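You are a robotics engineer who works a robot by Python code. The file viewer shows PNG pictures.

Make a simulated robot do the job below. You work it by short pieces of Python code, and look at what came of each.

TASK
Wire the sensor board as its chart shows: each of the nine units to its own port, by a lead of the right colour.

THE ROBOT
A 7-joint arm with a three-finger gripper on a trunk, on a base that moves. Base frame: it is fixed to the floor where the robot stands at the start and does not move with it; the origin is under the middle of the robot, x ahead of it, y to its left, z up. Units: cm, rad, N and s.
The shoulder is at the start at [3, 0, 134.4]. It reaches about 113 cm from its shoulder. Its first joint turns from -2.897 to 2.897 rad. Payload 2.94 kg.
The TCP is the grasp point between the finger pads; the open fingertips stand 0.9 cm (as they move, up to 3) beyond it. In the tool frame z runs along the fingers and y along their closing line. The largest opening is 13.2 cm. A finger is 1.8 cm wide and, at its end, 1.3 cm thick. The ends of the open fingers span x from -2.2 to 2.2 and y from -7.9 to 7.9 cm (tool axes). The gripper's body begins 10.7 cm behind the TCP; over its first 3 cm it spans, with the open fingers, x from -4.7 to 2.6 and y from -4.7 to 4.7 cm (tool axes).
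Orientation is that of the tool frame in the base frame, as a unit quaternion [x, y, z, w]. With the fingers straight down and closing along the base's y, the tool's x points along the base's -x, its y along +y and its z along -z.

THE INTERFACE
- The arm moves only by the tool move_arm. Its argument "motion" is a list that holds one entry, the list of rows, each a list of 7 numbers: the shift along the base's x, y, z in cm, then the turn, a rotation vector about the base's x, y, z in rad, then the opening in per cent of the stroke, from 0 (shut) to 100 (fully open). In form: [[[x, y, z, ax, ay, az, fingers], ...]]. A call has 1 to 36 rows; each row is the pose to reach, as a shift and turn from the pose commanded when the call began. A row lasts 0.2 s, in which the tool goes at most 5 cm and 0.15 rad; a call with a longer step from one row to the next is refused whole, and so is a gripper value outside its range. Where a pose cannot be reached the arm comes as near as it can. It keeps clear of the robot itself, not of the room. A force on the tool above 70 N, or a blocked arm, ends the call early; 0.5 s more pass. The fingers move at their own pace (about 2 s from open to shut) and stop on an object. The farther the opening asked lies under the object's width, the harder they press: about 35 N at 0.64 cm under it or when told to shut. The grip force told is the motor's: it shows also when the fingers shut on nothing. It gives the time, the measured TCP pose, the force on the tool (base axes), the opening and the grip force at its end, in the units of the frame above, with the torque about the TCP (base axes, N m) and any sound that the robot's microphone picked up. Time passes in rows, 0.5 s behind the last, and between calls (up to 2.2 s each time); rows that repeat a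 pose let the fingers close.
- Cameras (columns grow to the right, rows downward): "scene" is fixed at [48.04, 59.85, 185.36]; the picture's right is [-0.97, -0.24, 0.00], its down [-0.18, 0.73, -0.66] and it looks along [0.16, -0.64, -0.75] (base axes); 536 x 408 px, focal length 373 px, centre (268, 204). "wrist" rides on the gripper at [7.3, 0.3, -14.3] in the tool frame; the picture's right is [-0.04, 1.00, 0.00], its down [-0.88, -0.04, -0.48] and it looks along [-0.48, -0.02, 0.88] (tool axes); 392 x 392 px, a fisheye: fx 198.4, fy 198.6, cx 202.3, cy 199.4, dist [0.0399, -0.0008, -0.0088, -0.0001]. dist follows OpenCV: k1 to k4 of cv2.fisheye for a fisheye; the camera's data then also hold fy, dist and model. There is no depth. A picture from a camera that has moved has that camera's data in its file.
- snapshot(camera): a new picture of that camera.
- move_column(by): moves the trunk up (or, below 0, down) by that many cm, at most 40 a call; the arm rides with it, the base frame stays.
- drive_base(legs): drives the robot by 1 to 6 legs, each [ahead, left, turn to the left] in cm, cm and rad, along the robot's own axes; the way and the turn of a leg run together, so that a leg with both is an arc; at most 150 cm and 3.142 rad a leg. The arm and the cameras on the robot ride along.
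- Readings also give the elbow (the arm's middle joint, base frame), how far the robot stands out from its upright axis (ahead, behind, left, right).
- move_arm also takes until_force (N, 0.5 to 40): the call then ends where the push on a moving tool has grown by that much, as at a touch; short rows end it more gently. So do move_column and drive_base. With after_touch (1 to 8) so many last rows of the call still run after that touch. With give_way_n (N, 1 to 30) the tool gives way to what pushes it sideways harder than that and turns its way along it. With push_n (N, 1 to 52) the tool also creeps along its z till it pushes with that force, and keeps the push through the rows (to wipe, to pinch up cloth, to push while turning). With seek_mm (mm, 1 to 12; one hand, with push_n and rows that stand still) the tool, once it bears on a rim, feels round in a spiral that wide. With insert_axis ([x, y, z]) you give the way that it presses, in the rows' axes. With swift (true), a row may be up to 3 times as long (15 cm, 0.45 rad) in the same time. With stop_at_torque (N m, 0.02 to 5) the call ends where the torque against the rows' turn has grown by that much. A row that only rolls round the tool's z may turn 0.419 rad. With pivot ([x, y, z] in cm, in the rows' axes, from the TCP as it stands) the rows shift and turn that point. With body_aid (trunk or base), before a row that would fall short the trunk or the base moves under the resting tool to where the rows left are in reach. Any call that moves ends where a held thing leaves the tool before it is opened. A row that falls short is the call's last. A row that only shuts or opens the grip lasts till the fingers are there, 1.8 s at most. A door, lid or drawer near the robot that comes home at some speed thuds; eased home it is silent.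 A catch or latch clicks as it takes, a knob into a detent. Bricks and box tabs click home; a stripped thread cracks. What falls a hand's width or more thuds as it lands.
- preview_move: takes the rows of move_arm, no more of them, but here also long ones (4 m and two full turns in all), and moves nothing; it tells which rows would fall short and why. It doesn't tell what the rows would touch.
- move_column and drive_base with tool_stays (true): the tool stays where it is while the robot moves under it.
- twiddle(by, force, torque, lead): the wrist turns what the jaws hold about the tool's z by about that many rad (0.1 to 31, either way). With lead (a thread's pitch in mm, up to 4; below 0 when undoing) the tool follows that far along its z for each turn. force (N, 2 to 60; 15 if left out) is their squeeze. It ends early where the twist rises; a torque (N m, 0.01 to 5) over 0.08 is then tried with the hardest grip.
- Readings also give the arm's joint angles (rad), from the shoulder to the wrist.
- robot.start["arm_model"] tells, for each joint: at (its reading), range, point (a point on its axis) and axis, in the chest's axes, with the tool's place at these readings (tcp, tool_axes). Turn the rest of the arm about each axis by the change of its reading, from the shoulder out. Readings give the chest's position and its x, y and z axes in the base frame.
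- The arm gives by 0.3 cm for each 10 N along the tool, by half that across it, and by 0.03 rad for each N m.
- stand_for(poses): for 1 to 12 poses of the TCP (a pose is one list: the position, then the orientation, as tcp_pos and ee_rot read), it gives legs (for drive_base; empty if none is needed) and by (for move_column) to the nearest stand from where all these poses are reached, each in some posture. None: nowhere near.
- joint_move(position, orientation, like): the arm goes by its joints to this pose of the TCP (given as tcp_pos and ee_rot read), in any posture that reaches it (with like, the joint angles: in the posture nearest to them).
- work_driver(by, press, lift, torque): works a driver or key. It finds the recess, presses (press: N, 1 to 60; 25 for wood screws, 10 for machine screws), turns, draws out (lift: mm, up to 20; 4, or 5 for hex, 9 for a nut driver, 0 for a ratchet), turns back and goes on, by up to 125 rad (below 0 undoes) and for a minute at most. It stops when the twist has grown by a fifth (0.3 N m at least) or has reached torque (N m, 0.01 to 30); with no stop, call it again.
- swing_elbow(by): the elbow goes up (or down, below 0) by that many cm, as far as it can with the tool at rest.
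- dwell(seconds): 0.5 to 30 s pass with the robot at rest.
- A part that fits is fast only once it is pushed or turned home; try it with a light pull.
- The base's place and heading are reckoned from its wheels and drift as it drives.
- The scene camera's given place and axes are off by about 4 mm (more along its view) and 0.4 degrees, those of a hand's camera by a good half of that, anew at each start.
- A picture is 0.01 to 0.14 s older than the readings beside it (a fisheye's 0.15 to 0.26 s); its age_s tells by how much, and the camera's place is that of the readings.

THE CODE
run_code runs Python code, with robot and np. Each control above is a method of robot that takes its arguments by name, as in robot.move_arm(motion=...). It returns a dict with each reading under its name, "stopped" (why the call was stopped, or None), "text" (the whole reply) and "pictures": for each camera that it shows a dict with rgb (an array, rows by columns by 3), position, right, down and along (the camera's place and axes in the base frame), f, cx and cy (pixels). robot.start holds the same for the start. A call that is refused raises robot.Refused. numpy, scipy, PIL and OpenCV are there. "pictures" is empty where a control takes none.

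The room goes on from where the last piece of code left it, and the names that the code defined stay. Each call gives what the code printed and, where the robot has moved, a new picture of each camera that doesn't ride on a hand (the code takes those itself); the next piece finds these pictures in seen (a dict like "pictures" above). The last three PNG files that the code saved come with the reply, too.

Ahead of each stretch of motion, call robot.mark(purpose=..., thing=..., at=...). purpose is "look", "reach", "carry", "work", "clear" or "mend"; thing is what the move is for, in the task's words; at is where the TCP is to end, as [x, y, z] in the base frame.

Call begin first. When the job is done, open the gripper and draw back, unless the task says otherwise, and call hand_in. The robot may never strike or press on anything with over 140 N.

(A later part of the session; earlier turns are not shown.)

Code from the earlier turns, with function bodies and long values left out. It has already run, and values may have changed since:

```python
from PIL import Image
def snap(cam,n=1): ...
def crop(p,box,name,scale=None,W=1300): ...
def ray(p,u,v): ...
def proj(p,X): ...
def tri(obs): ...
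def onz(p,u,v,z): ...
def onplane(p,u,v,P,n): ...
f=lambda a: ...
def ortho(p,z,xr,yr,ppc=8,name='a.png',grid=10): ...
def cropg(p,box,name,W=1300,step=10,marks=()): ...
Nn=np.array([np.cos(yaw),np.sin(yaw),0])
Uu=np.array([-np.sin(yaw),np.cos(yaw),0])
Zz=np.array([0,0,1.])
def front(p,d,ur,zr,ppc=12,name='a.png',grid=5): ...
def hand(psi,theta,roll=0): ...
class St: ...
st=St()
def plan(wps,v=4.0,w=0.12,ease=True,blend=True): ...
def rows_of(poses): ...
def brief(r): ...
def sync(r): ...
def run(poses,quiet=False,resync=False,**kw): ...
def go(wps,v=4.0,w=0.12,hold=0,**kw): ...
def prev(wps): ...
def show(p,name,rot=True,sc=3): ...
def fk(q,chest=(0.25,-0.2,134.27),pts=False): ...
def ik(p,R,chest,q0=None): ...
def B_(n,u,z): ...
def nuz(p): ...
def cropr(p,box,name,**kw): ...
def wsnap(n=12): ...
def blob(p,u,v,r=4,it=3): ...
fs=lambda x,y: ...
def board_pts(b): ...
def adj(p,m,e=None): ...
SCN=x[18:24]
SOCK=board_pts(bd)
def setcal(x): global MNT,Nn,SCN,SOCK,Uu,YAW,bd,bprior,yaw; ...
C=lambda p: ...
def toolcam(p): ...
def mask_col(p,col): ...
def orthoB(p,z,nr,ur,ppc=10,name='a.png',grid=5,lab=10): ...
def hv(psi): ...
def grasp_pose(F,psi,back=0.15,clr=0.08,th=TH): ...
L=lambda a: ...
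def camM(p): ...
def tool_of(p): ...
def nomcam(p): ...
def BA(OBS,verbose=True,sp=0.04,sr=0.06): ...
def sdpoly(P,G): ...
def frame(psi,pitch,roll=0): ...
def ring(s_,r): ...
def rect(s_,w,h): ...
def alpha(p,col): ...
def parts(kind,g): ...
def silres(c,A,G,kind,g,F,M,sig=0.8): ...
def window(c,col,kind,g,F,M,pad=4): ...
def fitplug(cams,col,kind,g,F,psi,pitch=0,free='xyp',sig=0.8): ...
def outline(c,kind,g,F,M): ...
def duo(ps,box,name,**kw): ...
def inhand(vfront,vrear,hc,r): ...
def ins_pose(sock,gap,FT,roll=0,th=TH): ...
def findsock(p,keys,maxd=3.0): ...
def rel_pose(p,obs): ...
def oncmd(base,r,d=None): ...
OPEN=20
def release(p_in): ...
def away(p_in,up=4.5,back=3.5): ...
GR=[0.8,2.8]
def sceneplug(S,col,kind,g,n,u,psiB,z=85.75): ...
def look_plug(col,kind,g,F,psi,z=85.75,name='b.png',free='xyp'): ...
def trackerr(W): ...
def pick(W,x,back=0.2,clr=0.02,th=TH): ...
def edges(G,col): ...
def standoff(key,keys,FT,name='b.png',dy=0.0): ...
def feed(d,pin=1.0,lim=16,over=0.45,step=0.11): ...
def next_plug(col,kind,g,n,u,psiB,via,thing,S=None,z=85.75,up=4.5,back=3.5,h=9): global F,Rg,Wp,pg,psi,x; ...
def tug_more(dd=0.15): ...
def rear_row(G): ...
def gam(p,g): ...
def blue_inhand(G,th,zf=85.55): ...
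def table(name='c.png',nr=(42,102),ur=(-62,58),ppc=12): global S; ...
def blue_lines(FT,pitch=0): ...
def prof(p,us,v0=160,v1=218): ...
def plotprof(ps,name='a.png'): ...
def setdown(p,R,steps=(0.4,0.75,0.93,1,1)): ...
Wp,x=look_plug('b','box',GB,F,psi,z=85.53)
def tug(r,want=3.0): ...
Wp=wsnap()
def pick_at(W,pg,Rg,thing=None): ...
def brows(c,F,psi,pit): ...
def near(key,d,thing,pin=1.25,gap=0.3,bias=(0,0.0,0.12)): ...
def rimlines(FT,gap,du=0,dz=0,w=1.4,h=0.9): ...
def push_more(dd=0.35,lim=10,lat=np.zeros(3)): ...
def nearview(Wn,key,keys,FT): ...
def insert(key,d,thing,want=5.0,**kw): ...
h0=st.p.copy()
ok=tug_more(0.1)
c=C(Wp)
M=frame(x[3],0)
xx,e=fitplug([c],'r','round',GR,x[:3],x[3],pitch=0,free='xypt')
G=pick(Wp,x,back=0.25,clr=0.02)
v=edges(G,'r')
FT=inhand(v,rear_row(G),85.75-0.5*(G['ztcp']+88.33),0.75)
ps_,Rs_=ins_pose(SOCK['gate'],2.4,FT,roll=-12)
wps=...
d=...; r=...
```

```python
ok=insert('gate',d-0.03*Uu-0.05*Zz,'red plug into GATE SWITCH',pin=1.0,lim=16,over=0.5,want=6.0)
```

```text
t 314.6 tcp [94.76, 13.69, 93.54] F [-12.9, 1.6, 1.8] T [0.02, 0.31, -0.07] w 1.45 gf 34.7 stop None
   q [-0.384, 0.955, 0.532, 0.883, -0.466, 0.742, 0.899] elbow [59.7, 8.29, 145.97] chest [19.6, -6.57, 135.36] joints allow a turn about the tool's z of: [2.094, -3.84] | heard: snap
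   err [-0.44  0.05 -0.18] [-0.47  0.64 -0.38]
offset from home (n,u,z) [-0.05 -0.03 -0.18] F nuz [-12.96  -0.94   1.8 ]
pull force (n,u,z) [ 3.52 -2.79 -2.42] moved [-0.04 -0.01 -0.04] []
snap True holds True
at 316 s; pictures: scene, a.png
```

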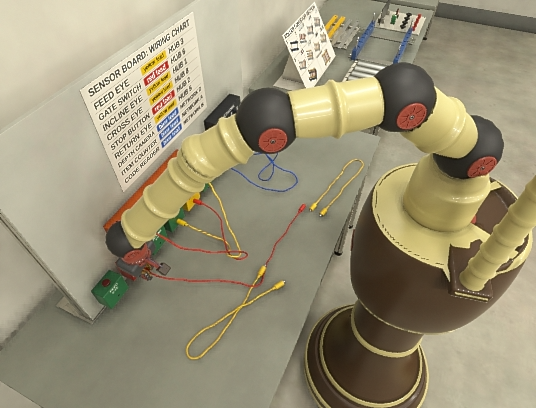

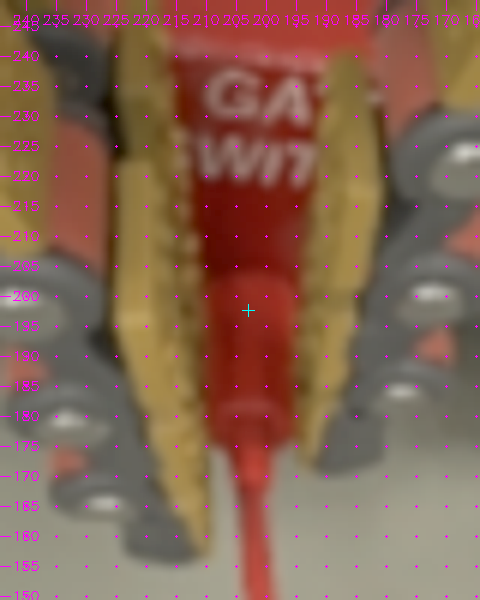

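```python
def away(p_in,up=4.5,back=3.5):
    lean=st.R.apply([0,1,0])@Zz          # roll of the hand: leave along it
    U=Zz*np.sqrt(1-lean**2)-Uu*lean
    return [(p_in+up*0.45*U-back*0.35*Nn,st.R,OPEN),(p_in+up*U-back*Nn,st.R,OPEN)]
print([nuz(w[0]-st.home) for w in away(st.home)])
S=snap('scene')
robot.mark(purpose='clear',thing='red plug in GATE SWITCH',at=L(away(st.home)[-1][0]))
release(st.home)
next_plug('r','round',GR,60.4,-16.0,-93,[(76,34,104,-5),(64,17,108,-50),(61,-6,102,-85)],'other plug of the red lead (for HUB 6)',S=S,z=85.75,h=8,up=5,back=5)
```

```text
[array([-1.23,  0.42,  1.98]), array([-3.5 ,  0.94,  4.4 ])]
scene fit [ 60.22 -15.44  85.75] -97.38791818475882 0.096
every row is in reach
t 322.8 tcp [57.07, -24.1, 96.17] F [0.1, 0.7, 1.0] T [0.0, 0.0, -0.01] w 2.63 gf 0.1 stop None
   q [0.283, -0.005, 1.267, 1.581, -0.693, 0.391, 2.267] elbow [43.48, -13.64, 160.82] chest [19.53, -7.02, 135.51] joints allow a turn about the tool's z of: [0.873, -6.109]
   err [ 0.03 -0.12 -0.18] [-0.13  0.19 -0.03]
wrist fit [ 60.23 -15.1   85.75] heading -97.1 pitch 0.0 [0.8 2.8] rms 0.085 moved [0.01 0.34 0.  ]
at 323 s; pictures: scene, b.png
```

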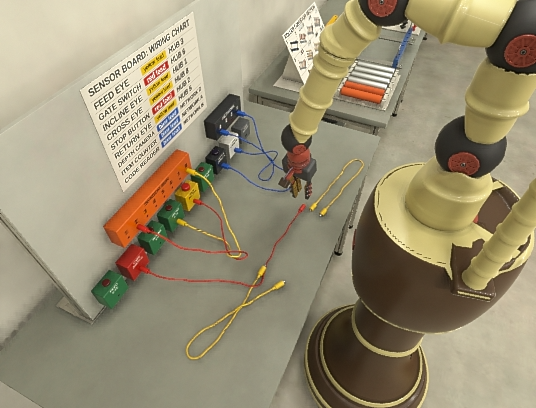

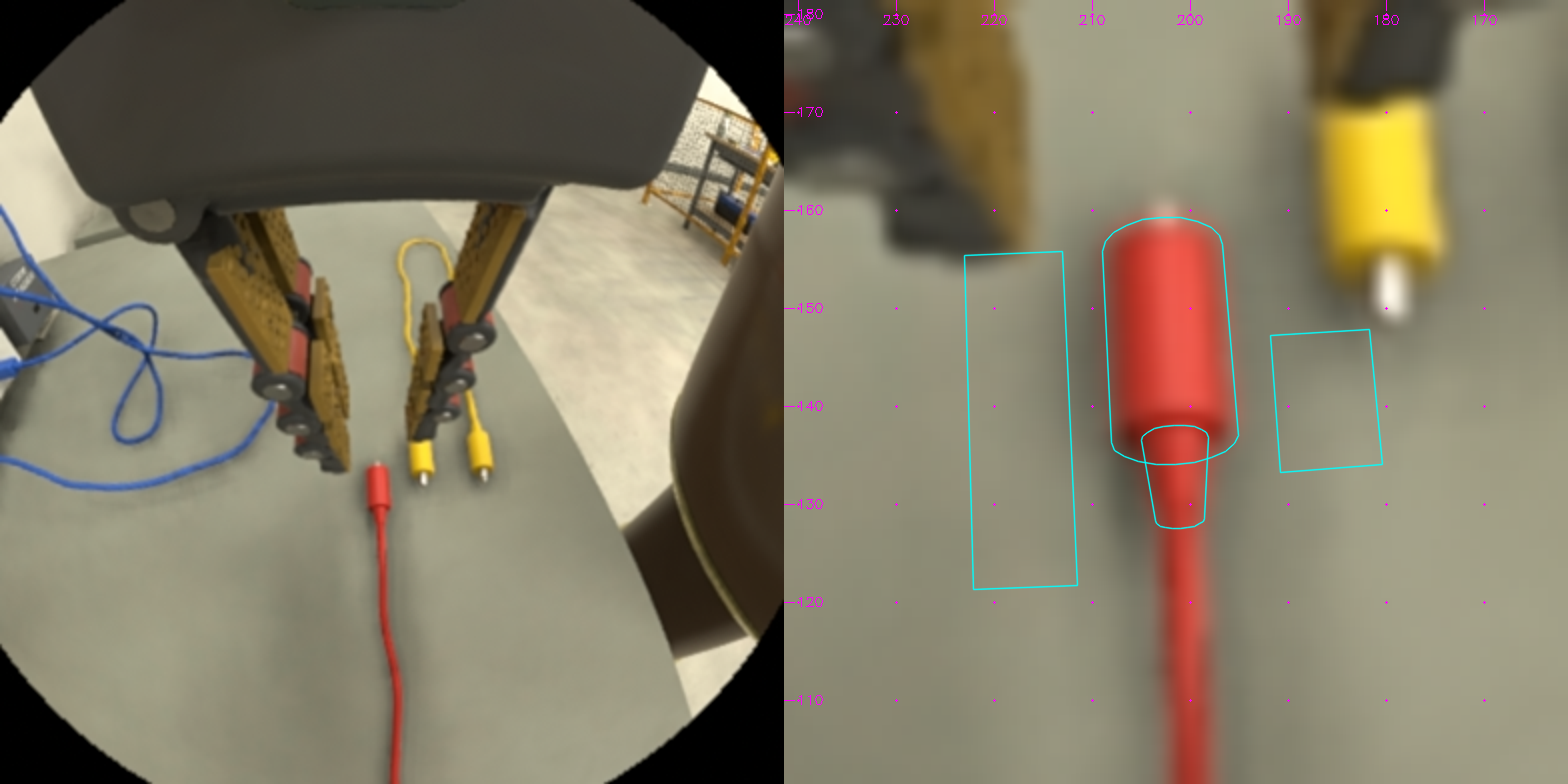

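```python
OPEN=17.5
G=pick(Wp,x,back=0.3,clr=0.02); OPEN=20
v=edges(G,'r'); FT=inhand(v,rear_row(G),85.75-0.5*(G['ztcp']+88.33),0.75); print(FT)
cropr(G,(160,155,235,230),'b.png',W=784,step=5,gamma=0.8)
S=snap('scene'); cropg(S,(240,255,300,300),'a.png') if False else None
Image.fromarray(S['rgb']).crop((230,245,300,300)).resize((980,770),Image.BICUBIC).save('a.png')
```

```text
t 325.6 tcp [57.2, -23.71, 88.21] F [0.1, -0.5, -0.4] T [0.01, -0.01, 0.0] w 1.49 gf 34.8 stop None
   q [0.272, 0.148, 1.41, 1.37, -0.841, 0.333, 2.436] elbow [46.39, -13.73, 153.94] chest [19.4, -7.11, 135.82] mean force: [-0.15, 0.05, 0.53] | joints allow a turn about the tool's z of: [0.698, -6.283]
   err [-0.01 -0.17 -0.25] [-0.13  0.19 -0.28]
tcp z 88.2680185164512 wanted [ 57.13 -23.55  88.37]
front edge row (colour) [206.01]
top front [-2.71 -0.1   2.53] s 3.25 top rear s 0.39 finger corner s 2.84
[-2.53  0.    3.26]
at 326 s; pictures: scene, b.png, a.png
```

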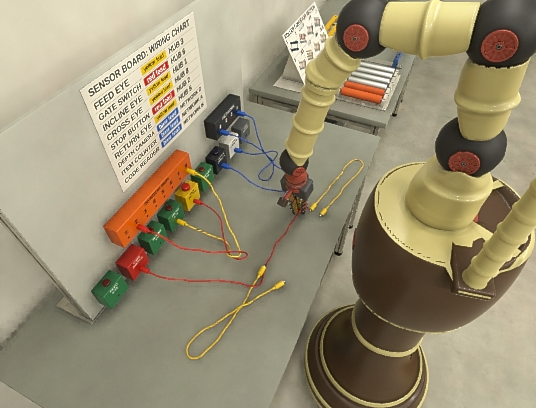

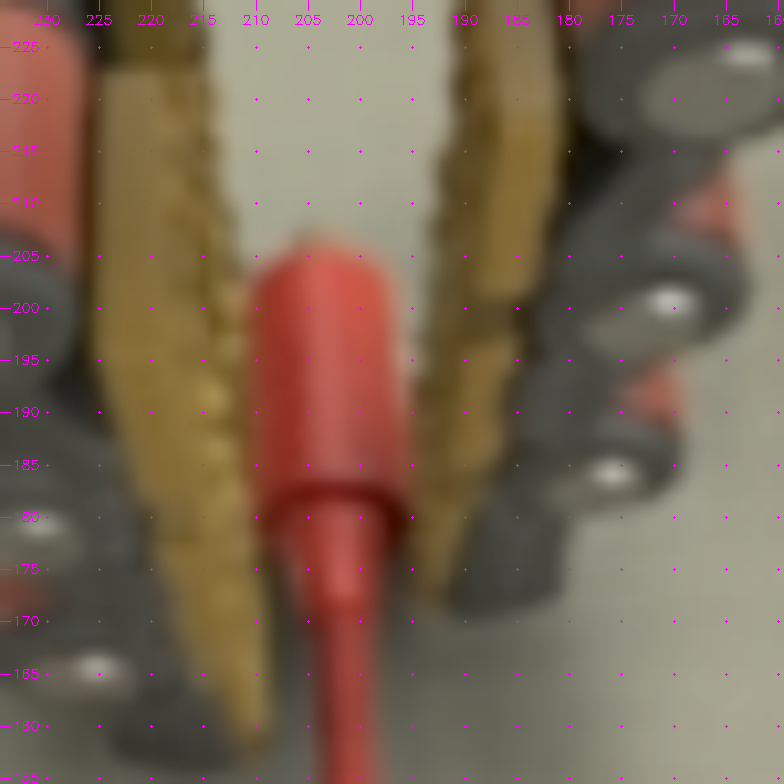

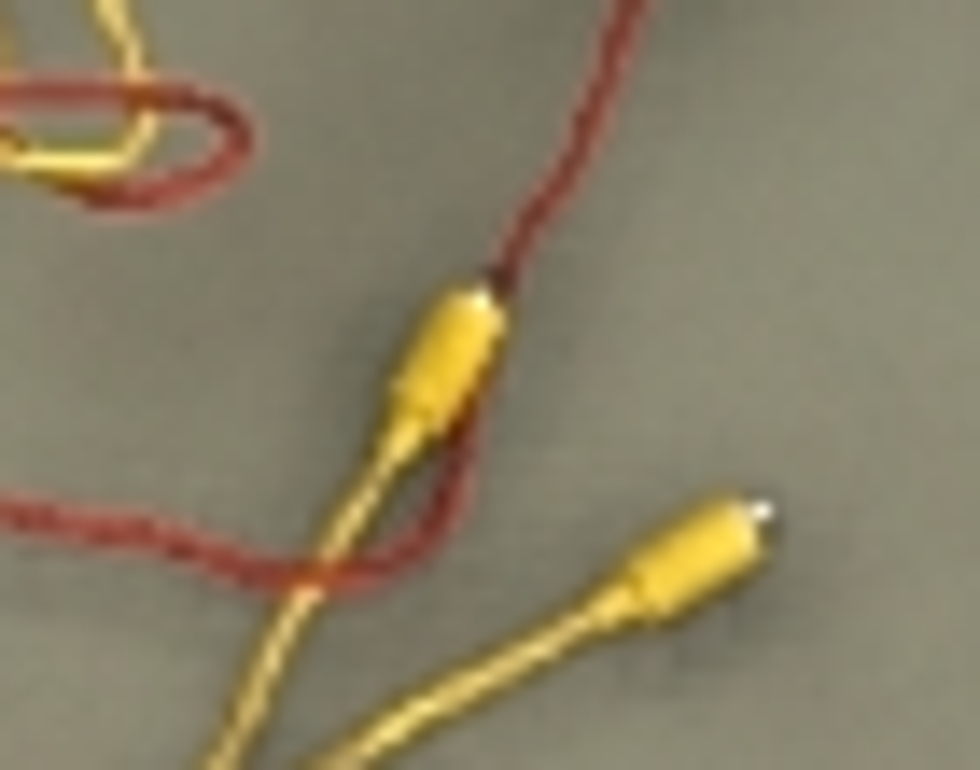

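```python
ps_,Rs_=ins_pose(SOCK['H6'],2.4,FT); ps_=ps_+0.1*Uu+0.2*Zz
wps=[(st.p+[0,0,6]+1.0*Uu,hand(YAW-95,14),0),(B_(59,-3,108),hand(YAW-65,14),0),(B_(64,9,117),hand(YAW-25,14),0),(ps_-7*Nn+1.5*Zz,Rs_,0),(ps_-3*Nn,Rs_,0),(ps_,Rs_,0)]
r=prev(wps)
if 'every row' in r['text']:
    robot.mark(purpose='carry',thing='red lead to HUB 6',at=L(ps_+2.4*Nn))
    r=go(wps,v=4.0,w=0.13)
    Ws,d=standoff('H6',['H3','H4','H6'],FT)
    edges(Ws,'r'); table()
```

```text
every row is in reach
t 330.4 tcp [88.26, -6.99, 107.61] F [0.3, 0.8, -0.4] T [-0.02, 0.03, 0.04] w 1.43 gf 34.9 stop None
   q [-0.023, 0.449, 0.557, 1.484, -0.127, 0.414, 0.332] elbow [52.66, -6.37, 164.58] chest [19.68, -6.98, 135.69] joints allow a turn about the tool's z of: [2.618, -3.316]
   err [ 0.19 -0.19 -0.06] [ 0.02  0.15 -0.12]
   H3 [306.4  208.74] [ 0.61 -0.08]
   H4 [275.43 210.95] [ 0.74 -0.  ]
   H6 [205.07 214.84] [ 0.88 -0.08]
socket minus plug front (n,u,z) [ 2.24  0.03 -0.15] tool err [ 0.16 -0.11 -0.05] [-0.06  0.03 -0.28]
front edge row (colour) [205.09]
at 330 s; pictures: scene, b.png, c.png
```

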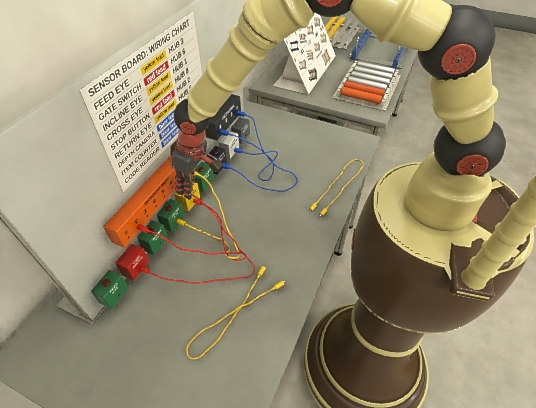

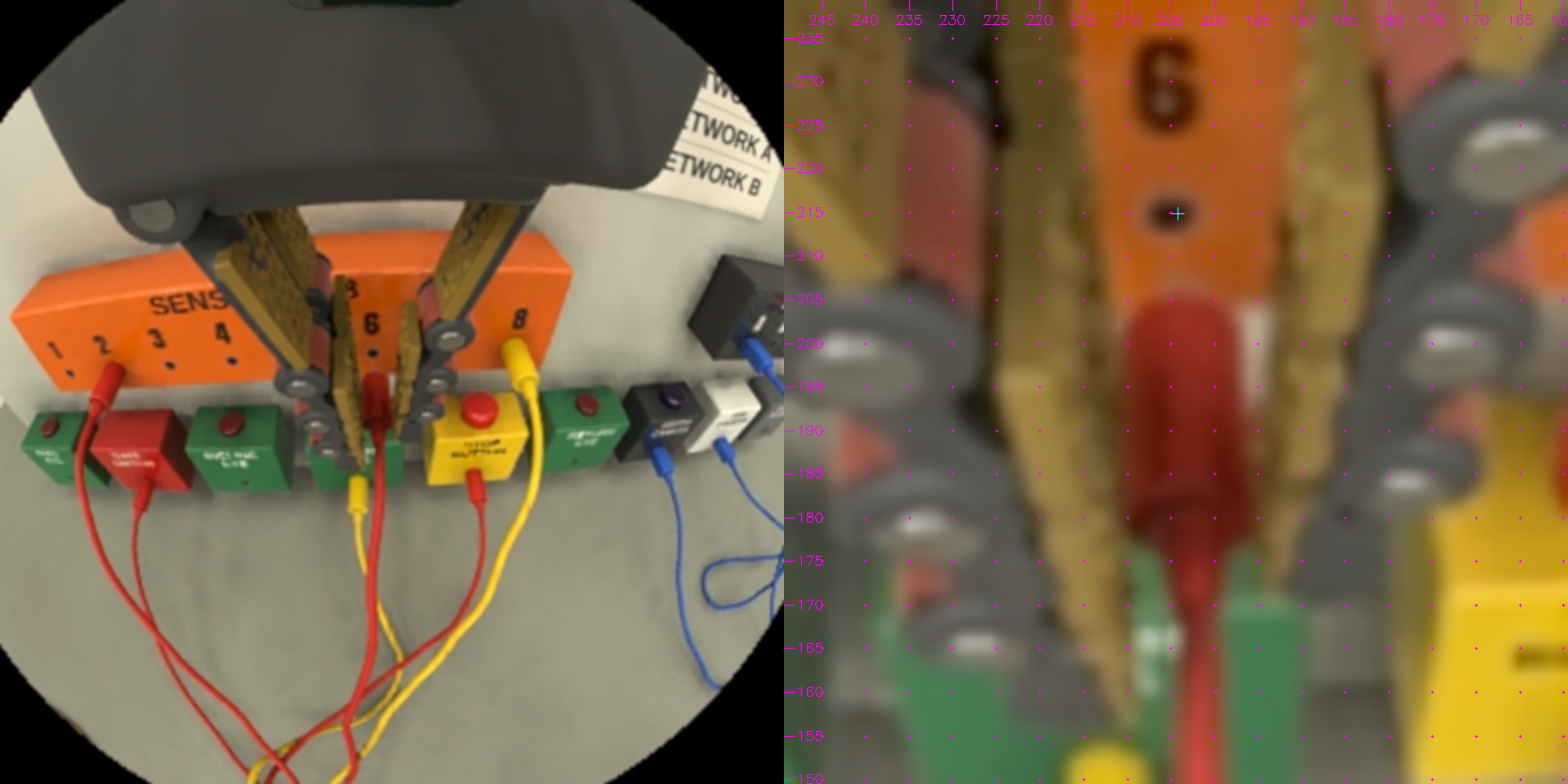

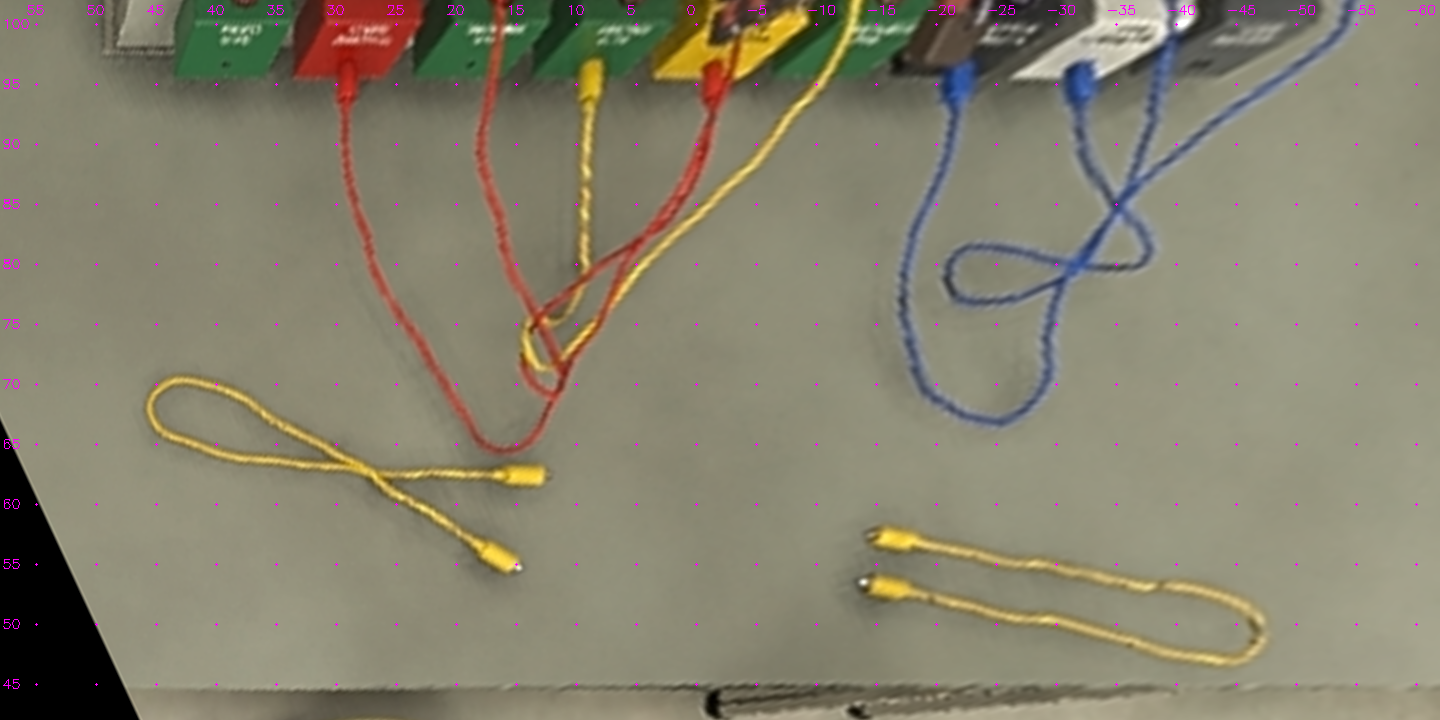

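```python
print(rear_row(Ws),rear_row(G))
ok=insert('H6',d-0.04*Uu+0.03*Zz,'red plug into HUB 6',pin=1.0,lim=16,over=0.55,want=6.0)
```

```text
182.53333333333333 183.0654353562005
t 334.4 tcp [90.34, -7.15, 107.44] F [-11.1, 2.2, 1.7] T [0.04, 0.22, 0.0] w 1.43 gf 34.5 stop None
   q [-0.016, 0.513, 0.527, 1.408, -0.113, 0.463, 0.309] elbow [54.24, -6.35, 163.05] chest [19.31, -6.84, 135.7] joints allow a turn about the tool's z of: [2.618, -3.316] | heard: snap
   err [-0.44  0.06 -0.19] [-0.06  0.61 -0.02]
offset from home (n,u,z) [ 0.05 -0.02 -0.19] F nuz [-11.32  -0.     1.7 ]
pull force (n,u,z) [ 1.86  0.4  -2.04] moved [ 0.03 -0.05 -0.03] []
snap True holds True
at 336 s; pictures: scene, a.png
```

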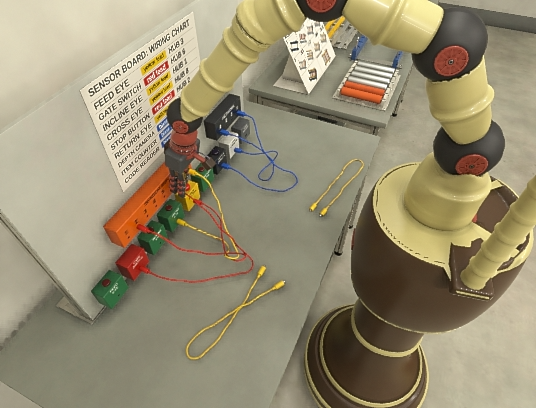

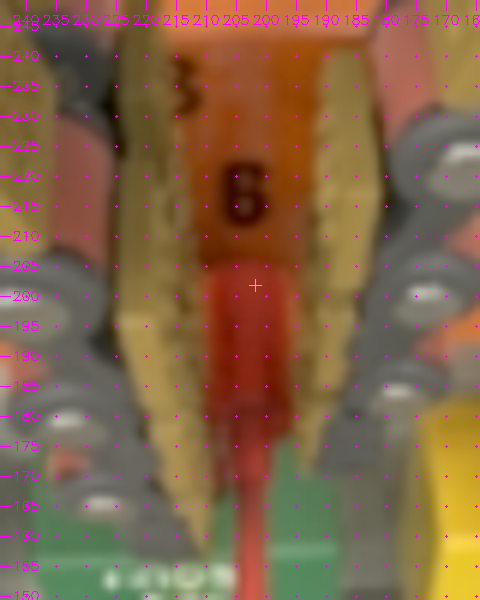

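```python
S=snap('scene')
robot.mark(purpose='clear',thing='red plug in HUB 6',at=L(away(st.home)[-1][0]))
release(st.home)
next_plug('y','round',GR,54.9,15.2,-123,[(74,13,112,-35),(62,17,105,-100)],'plug of a yellow lead (for INCLINE EYE)',S=S,z=85.75,h=8)
```

```text
scene fit [54.98 15.69 85.75] -120.95557805247506 0.126
every row is in reach
t 340.9 tcp [59.28, 6.72, 96.36] F [-0.1, 0.1, -0.4] T [0.01, 0.02, 0.0] w 2.61 gf 0.1 stop None
   q [-0.422, 0.278, 0.962, 1.588, -0.187, 0.55, 2.906] elbow [48.02, 4.51, 160.56] chest [19.43, -6.85, 135.66] joints allow a turn about the tool's z of: [0.0, -5.934]
   err [ 0.26 -0.23  0.01] [-0.36  0.28 -0.28]
wrist fit [55.06 15.9  85.75] heading -122.2 pitch 0.0 [0.8 2.8] rms 0.09 moved [0.08 0.21 0.  ]
at 341 s; pictures: scene, b.png
```

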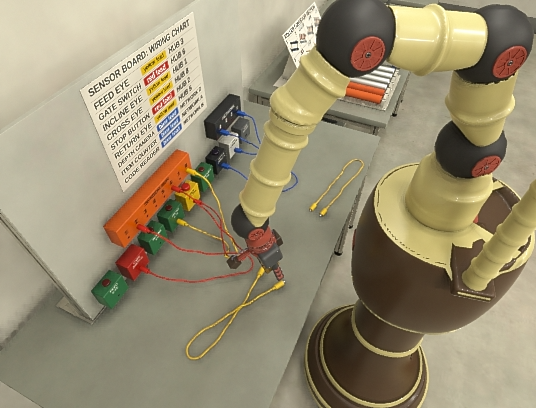

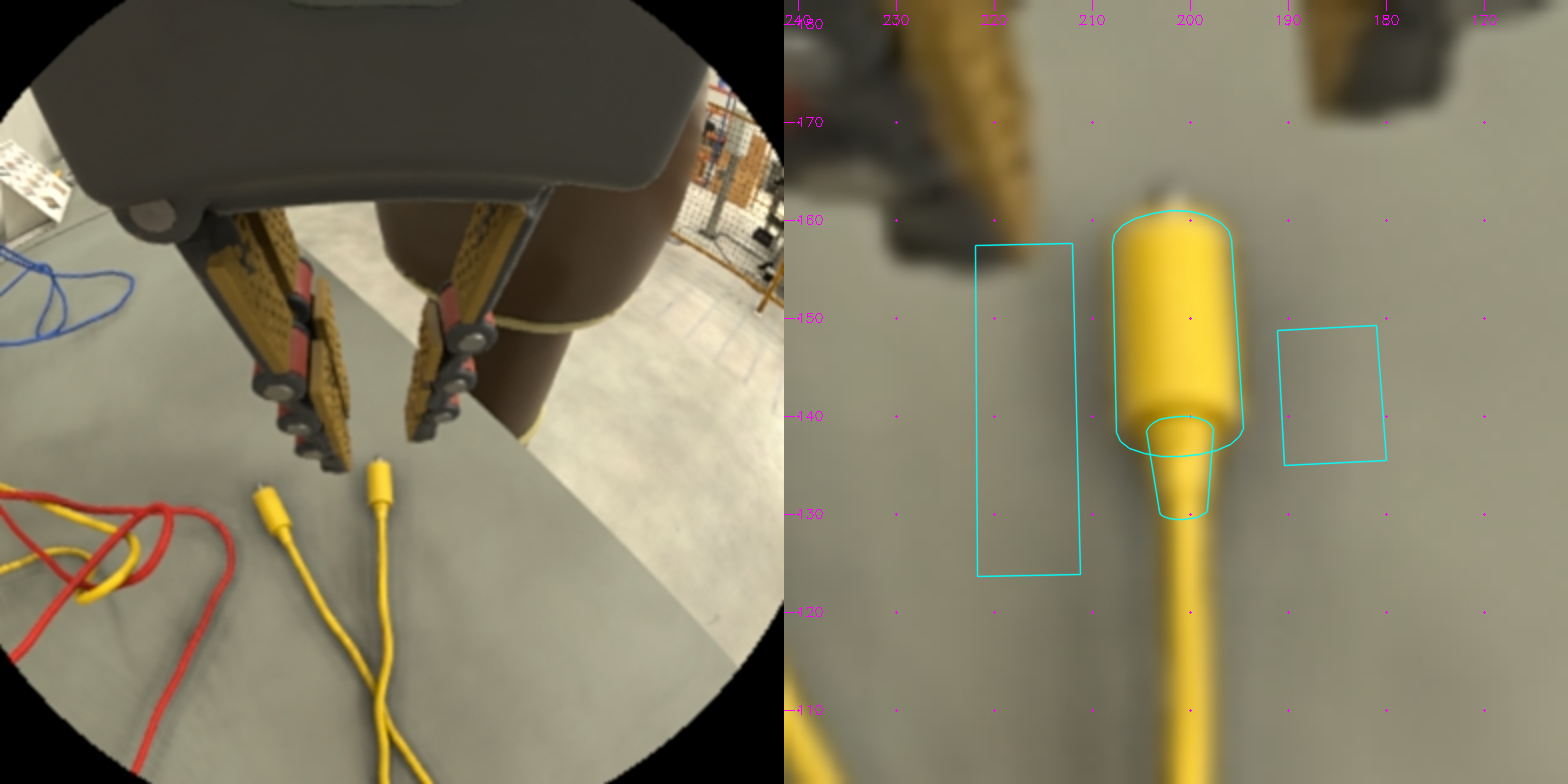

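```python
pg,Rg=grasp_pose(x[:3],x[3],back=0.25,clr=0.02)
G=pick_at(Wp,pg,Rg)
if G is not None:
    v=edges(G,'y'); FT=inhand(v,rear_row(G),85.75-0.5*(G['ztcp']+88.33),0.75); print(FT)
    cropr(G,(160,155,235,230),'b.png',W=784,step=5,gamma=0.8)
```

```text
every row is in reach
t 344.1 tcp [59.1, 6.92, 88.31] F [-0.1, -0.9, 0.4] T [-0.06, 0.02, 0.02] w 1.48 gf 35.1 stop None
   q [-0.424, 0.452, 1.016, 1.459, -0.22, 0.452, 2.969] elbow [51.39, 5.82, 154.19] chest [19.44, -6.83, 135.66] mean force: [-0.33, -0.11, 1.38] | joints allow a turn about the tool's z of: [0.0, -6.109]
   err [ 0.04 -0.14 -0.08] [-0.47  0.17 -0.33]
tcp z 88.28111745941584 wanted [59.22  7.12 88.37]
front edge row (colour) [204.93]
top front [-2.58 -0.1   2.5 ] s 3.1 top rear s 0.24 finger corner s 2.84
[-2.39  0.    3.23]
at 344 s; pictures: scene, b.png
```

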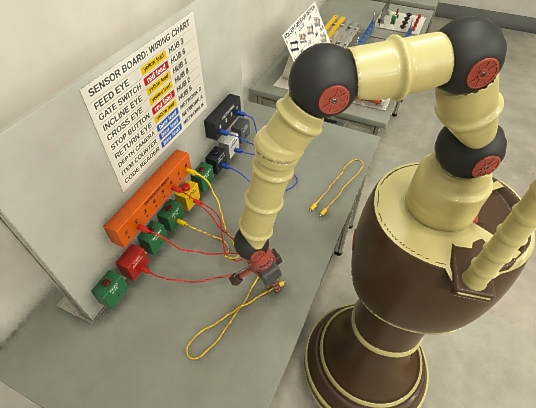

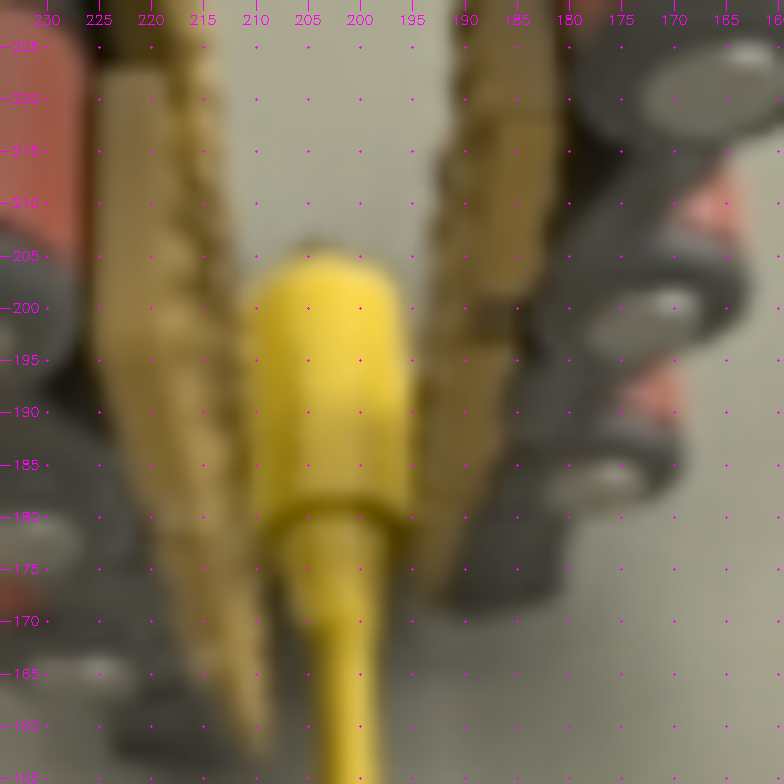

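```python
Image.fromarray(S['rgb']).crop((120,160,280,300)).resize((1280,1120),Image.BICUBIC).save('a.png')
cs=adj(S,SCN); cw=C(Ws)
def curve3d(cw,wpts,cs,spts):
    sp=np.array(spts,float); t=np.linspace(0,len(sp)-1,300); sp=np.stack([np.interp(t,np.arange(len(sp)),sp[:,j]) for j in (0,1)],1)
    out=[]
    for u,v in wpts:
        zs=np.arange(85,108,0.1); P=np.array([onz(cw,u,v,z) for z in zs]); q=proj(cs,P)
        D=np.linalg.norm(q[:,None]-sp[None],axis=2).min(1); i=D.argmin(); out.append(np.r_[nuz(P[i]),D[i]])
    return np.array(out)
wp=[(391.5-x/2,391.5-y/2) for x,y in [(92,420),(83,460),(88,510),(110,570),(150,630),(195,690),(245,730),(290,780)]]
print(curve3d(cw,wp,cs,[(148,229),(156,235),(166,242),(185,248),(210,251),(235,252),(247,254)]))
```

```text
[[ 89.34  26.38 105.     0.19]
 [ 87.14  26.52 104.3    0.22]
 [ 84.91  26.4  102.7    0.13]
 [ 82.21  25.22 100.9    0.17]
 [ 79.58  23.42  98.6    0.18]
 [ 76.59  21.22  96.7    0.16]
 [ 74.4   18.91  94.6    0.15]
 [ 71.15  16.62  93.2    0.09]]
at 344 s; pictures: a.png
```

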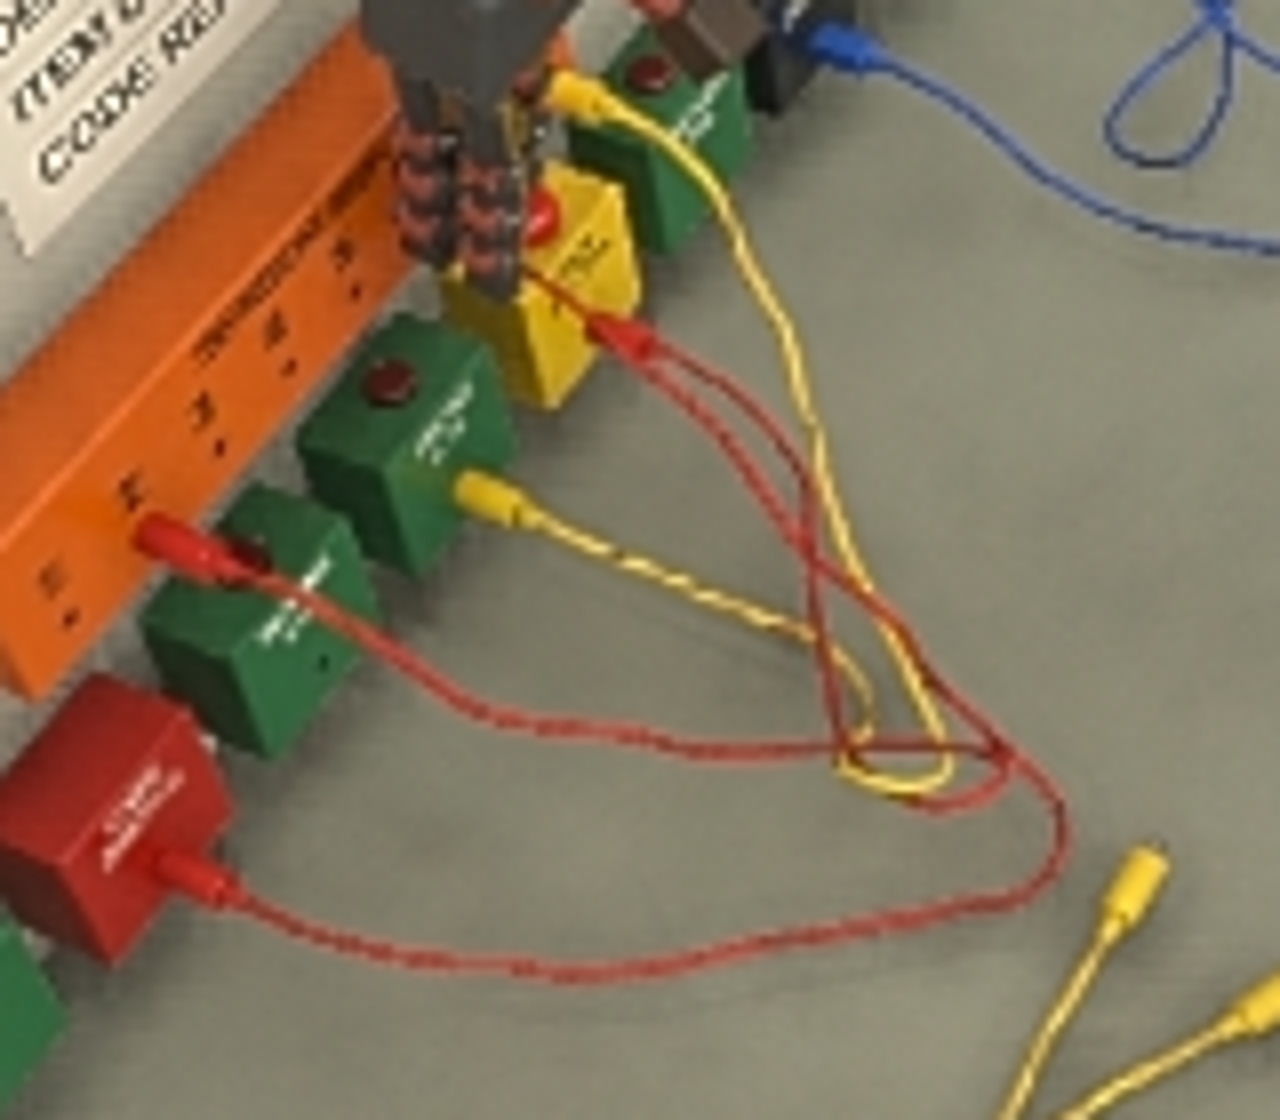

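```python
ps_,Rs_=ins_pose(SOCK['incl'],2.4,FT,roll=11); ps_=ps_+0.1*Uu+0.2*Zz
U=Zz*np.cos(np.deg2rad(11))-Uu*np.sin(np.deg2rad(11))
wps=[(st.p+[0,0,7],hand(YAW-116,14),0),(B_(60,24,108),hand(YAW-80,14),0),(B_(70,23,116),hand(YAW-32,14,3),0),(ps_-5*Nn+17*U,hand(YAW,14,10),0),(ps_-2.2*Nn+7*U,Rs_,0),(ps_-1.6*Nn+0.6*U,Rs_,0),(ps_,Rs_,0)]
print([nuz(w[0]) for w in wps])
r=prev(wps)
if 'every row' in r['text']:
    robot.mark(purpose='carry',thing='yellow lead to INCLINE EYE',at=L(ps_+2.4*Nn))
    r=go(wps,v=3.6,w=0.13)
    Ws,d=standoff('incl',['incl'],FT)
    edges(Ws,'y'); print(rear_row(Ws),rear_row(G)); table()
```

```text
[array([56.56, 18.41, 95.39]), array([ 60.,  24., 108.]), array([ 70.,  23., 116.]), array([ 82.83,  17.93, 110.29]), array([ 85.63,  19.84, 100.47]), array([86.23, 21.06, 94.19]), array([87.83, 21.17, 93.6 ])]
every row is in reach
t 349.4 tcp [90.29, 3.61, 93.67] F [0.0, 1.1, -0.4] T [-0.01, -0.03, 0.03] w 1.42 gf 35.5 stop None
   q [-0.115, 0.663, 0.728, 1.229, 0.422, 0.243, -0.059] elbow [58.13, -2.87, 153.31] chest [19.71, -6.78, 135.65] joints allow a turn about the tool's z of: [3.316, -3.142]
   err [ 0.02 -0.08  0.07] [-0.31 -0.17 -0.27]
   incl [205.57 214.71] [1.11 0.62]
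socket minus plug front (n,u,z) [ 2.25  0.09 -0.02] tool err [ 0.14 -0.16 -0.18] [-0.38  0.03 -0.27]
front edge row (colour) [204.44]
179.85853658536584 181.650643776824
at 350 s; pictures: scene, b.png, c.png
```

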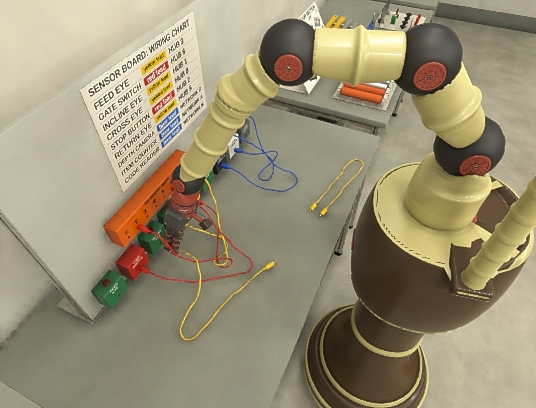

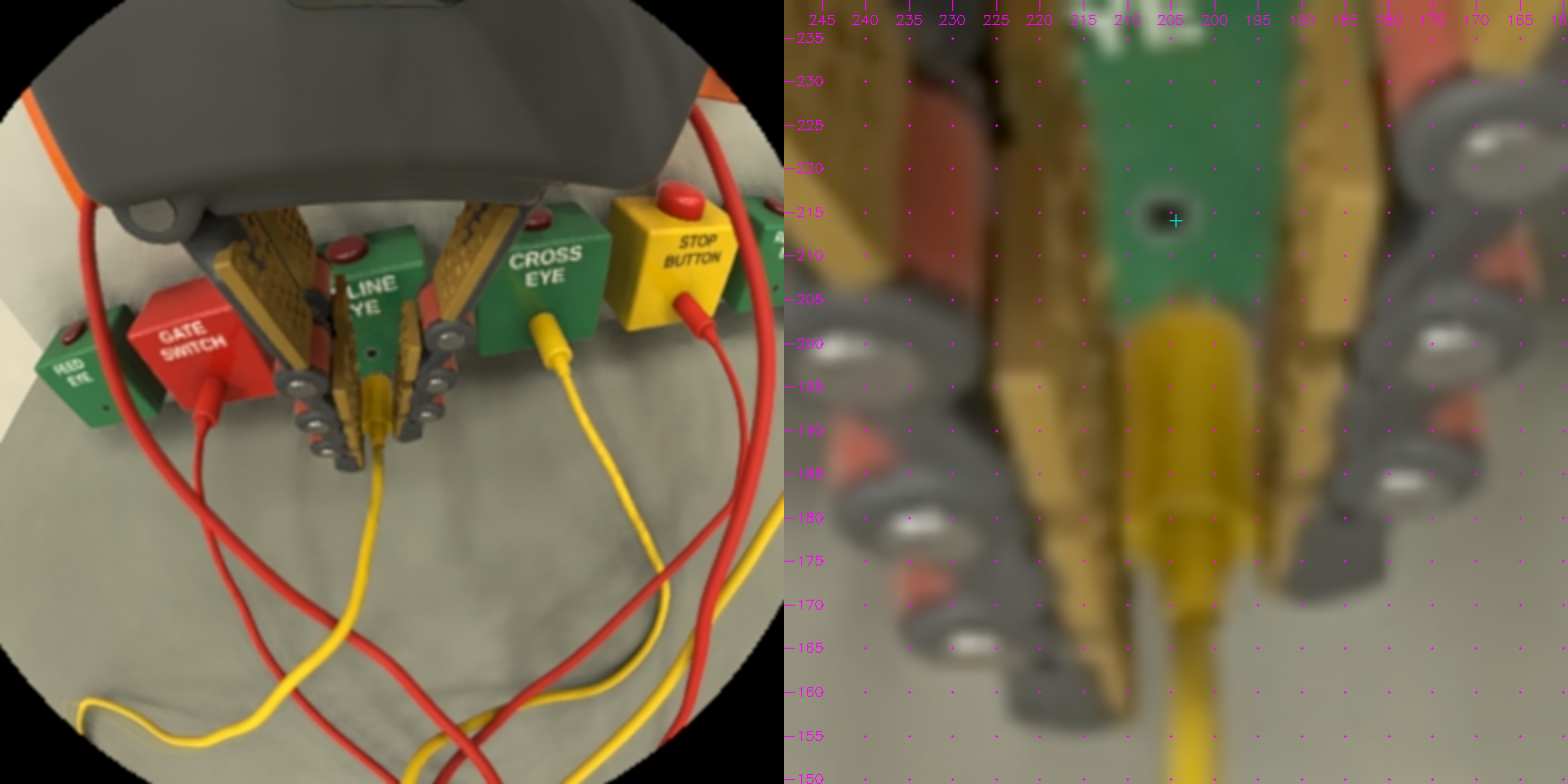

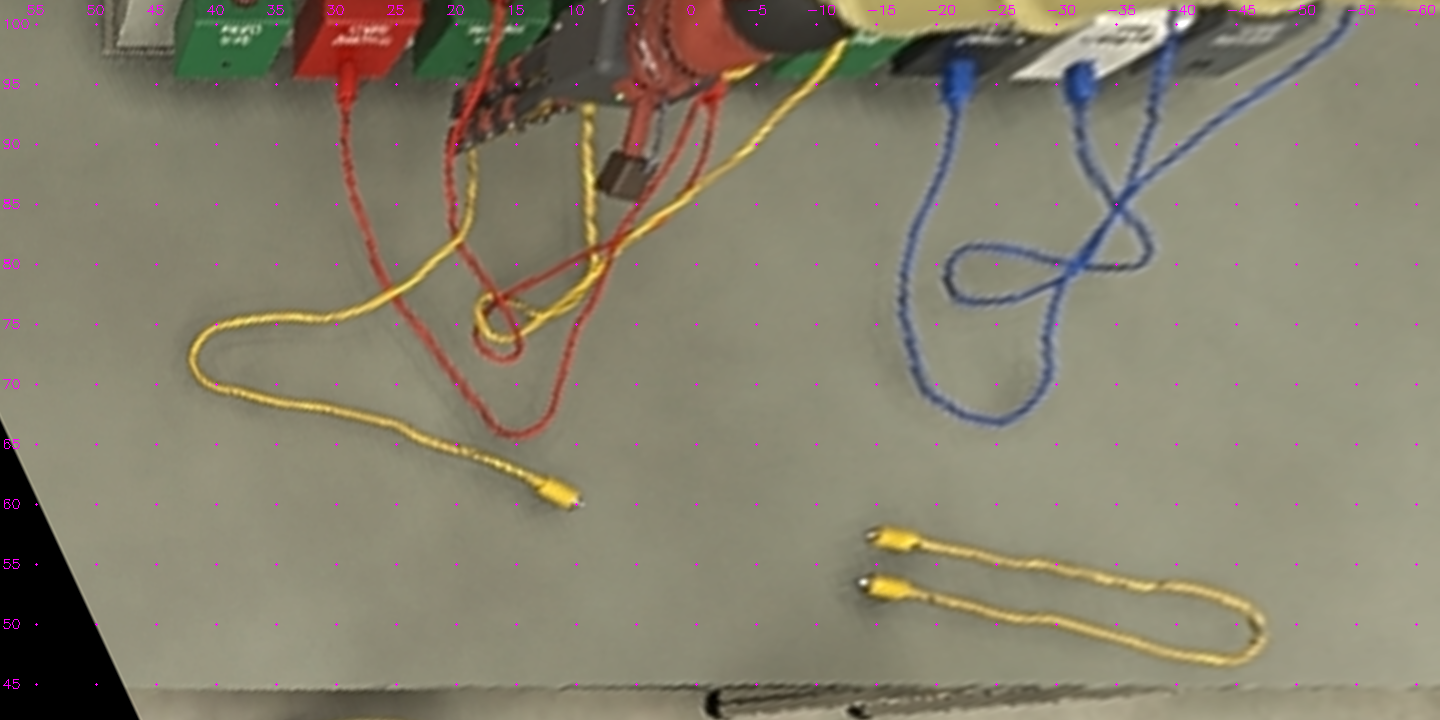

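```python
ok=insert('incl',d-0.02*Uu+0.0*Zz,'yellow plug into INCLINE EYE',pin=1.0,lim=16,over=0.55,want=7.0)
```

```text
t 353.8 tcp [92.7, 3.32, 93.48] F [-9.5, 2.9, 3.5] T [0.07, 0.09, 0.11] w 1.42 gf 34.8 stop None
   q [-0.105, 0.735, 0.665, 1.173, 0.367, 0.302, -0.012] elbow [59.39, -3.13, 151.86] chest [19.47, -6.86, 135.69] joints allow a turn about the tool's z of: [3.142, -3.142] | heard: snap
   err [-0.31 -0.04 -0.18] [-0.17  0.49  0.04]
offset from home (n,u,z) [ 0.2  -0.1  -0.18] F nuz [-9.88  1.    3.5 ]
pull force (n,u,z) [ 2.74  0.07 -0.77] moved [-0.03  0.01 -0.04] []
snap True holds True
at 355 s; pictures: scene, a.png
```

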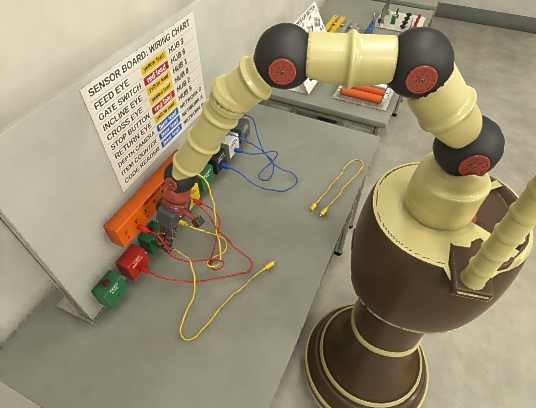

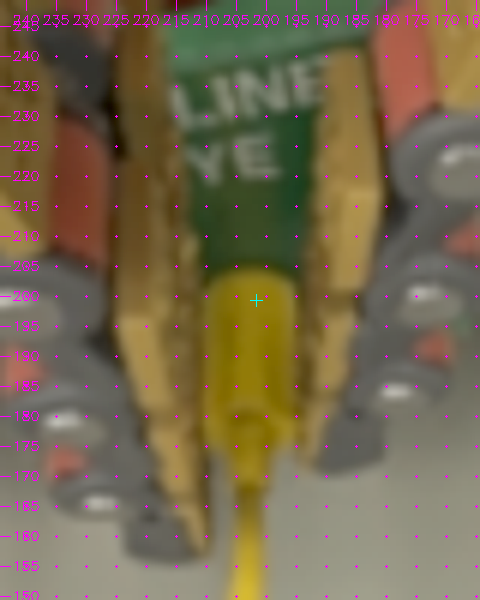

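```python
S=snap('scene')
robot.mark(purpose='clear',thing='yellow plug in INCLINE EYE',at=L(away(st.home,14,6)[-1][0]))
release(st.home)
next_plug('y','round',GR,60.3,9.9,-120,[(73,16,112,-35),(64,13,105,-100)],'other plug of the yellow lead (for HUB 1)',S=S,z=85.75,h=8,up=14,back=6)
```

```text
scene fit [60.55 10.66 85.75] -115.64254180926858 0.127
every row is in reach
t 360.6 tcp [63.17, 0.93, 96.25] F [0.1, -0.6, -0.1] T [-0.01, 0.0, 0.0] w 2.62 gf 0.1 stop None
   q [-0.288, 0.302, 0.953, 1.553, -0.29, 0.553, 2.768] elbow [49.8, 1.16, 160.08] chest [19.48, -6.75, 135.64] joints allow a turn about the tool's z of: [0.175, -5.76]
   err [-0.12 -0.18 -0.1 ] [-0.43  0.16 -0.2 ]
wrist fit [60.47 11.21 85.75] heading -118.9 pitch 0.0 [0.8 2.8] rms 0.101 moved [-0.08  0.55  0.  ]
at 361 s; pictures: scene, b.png
```

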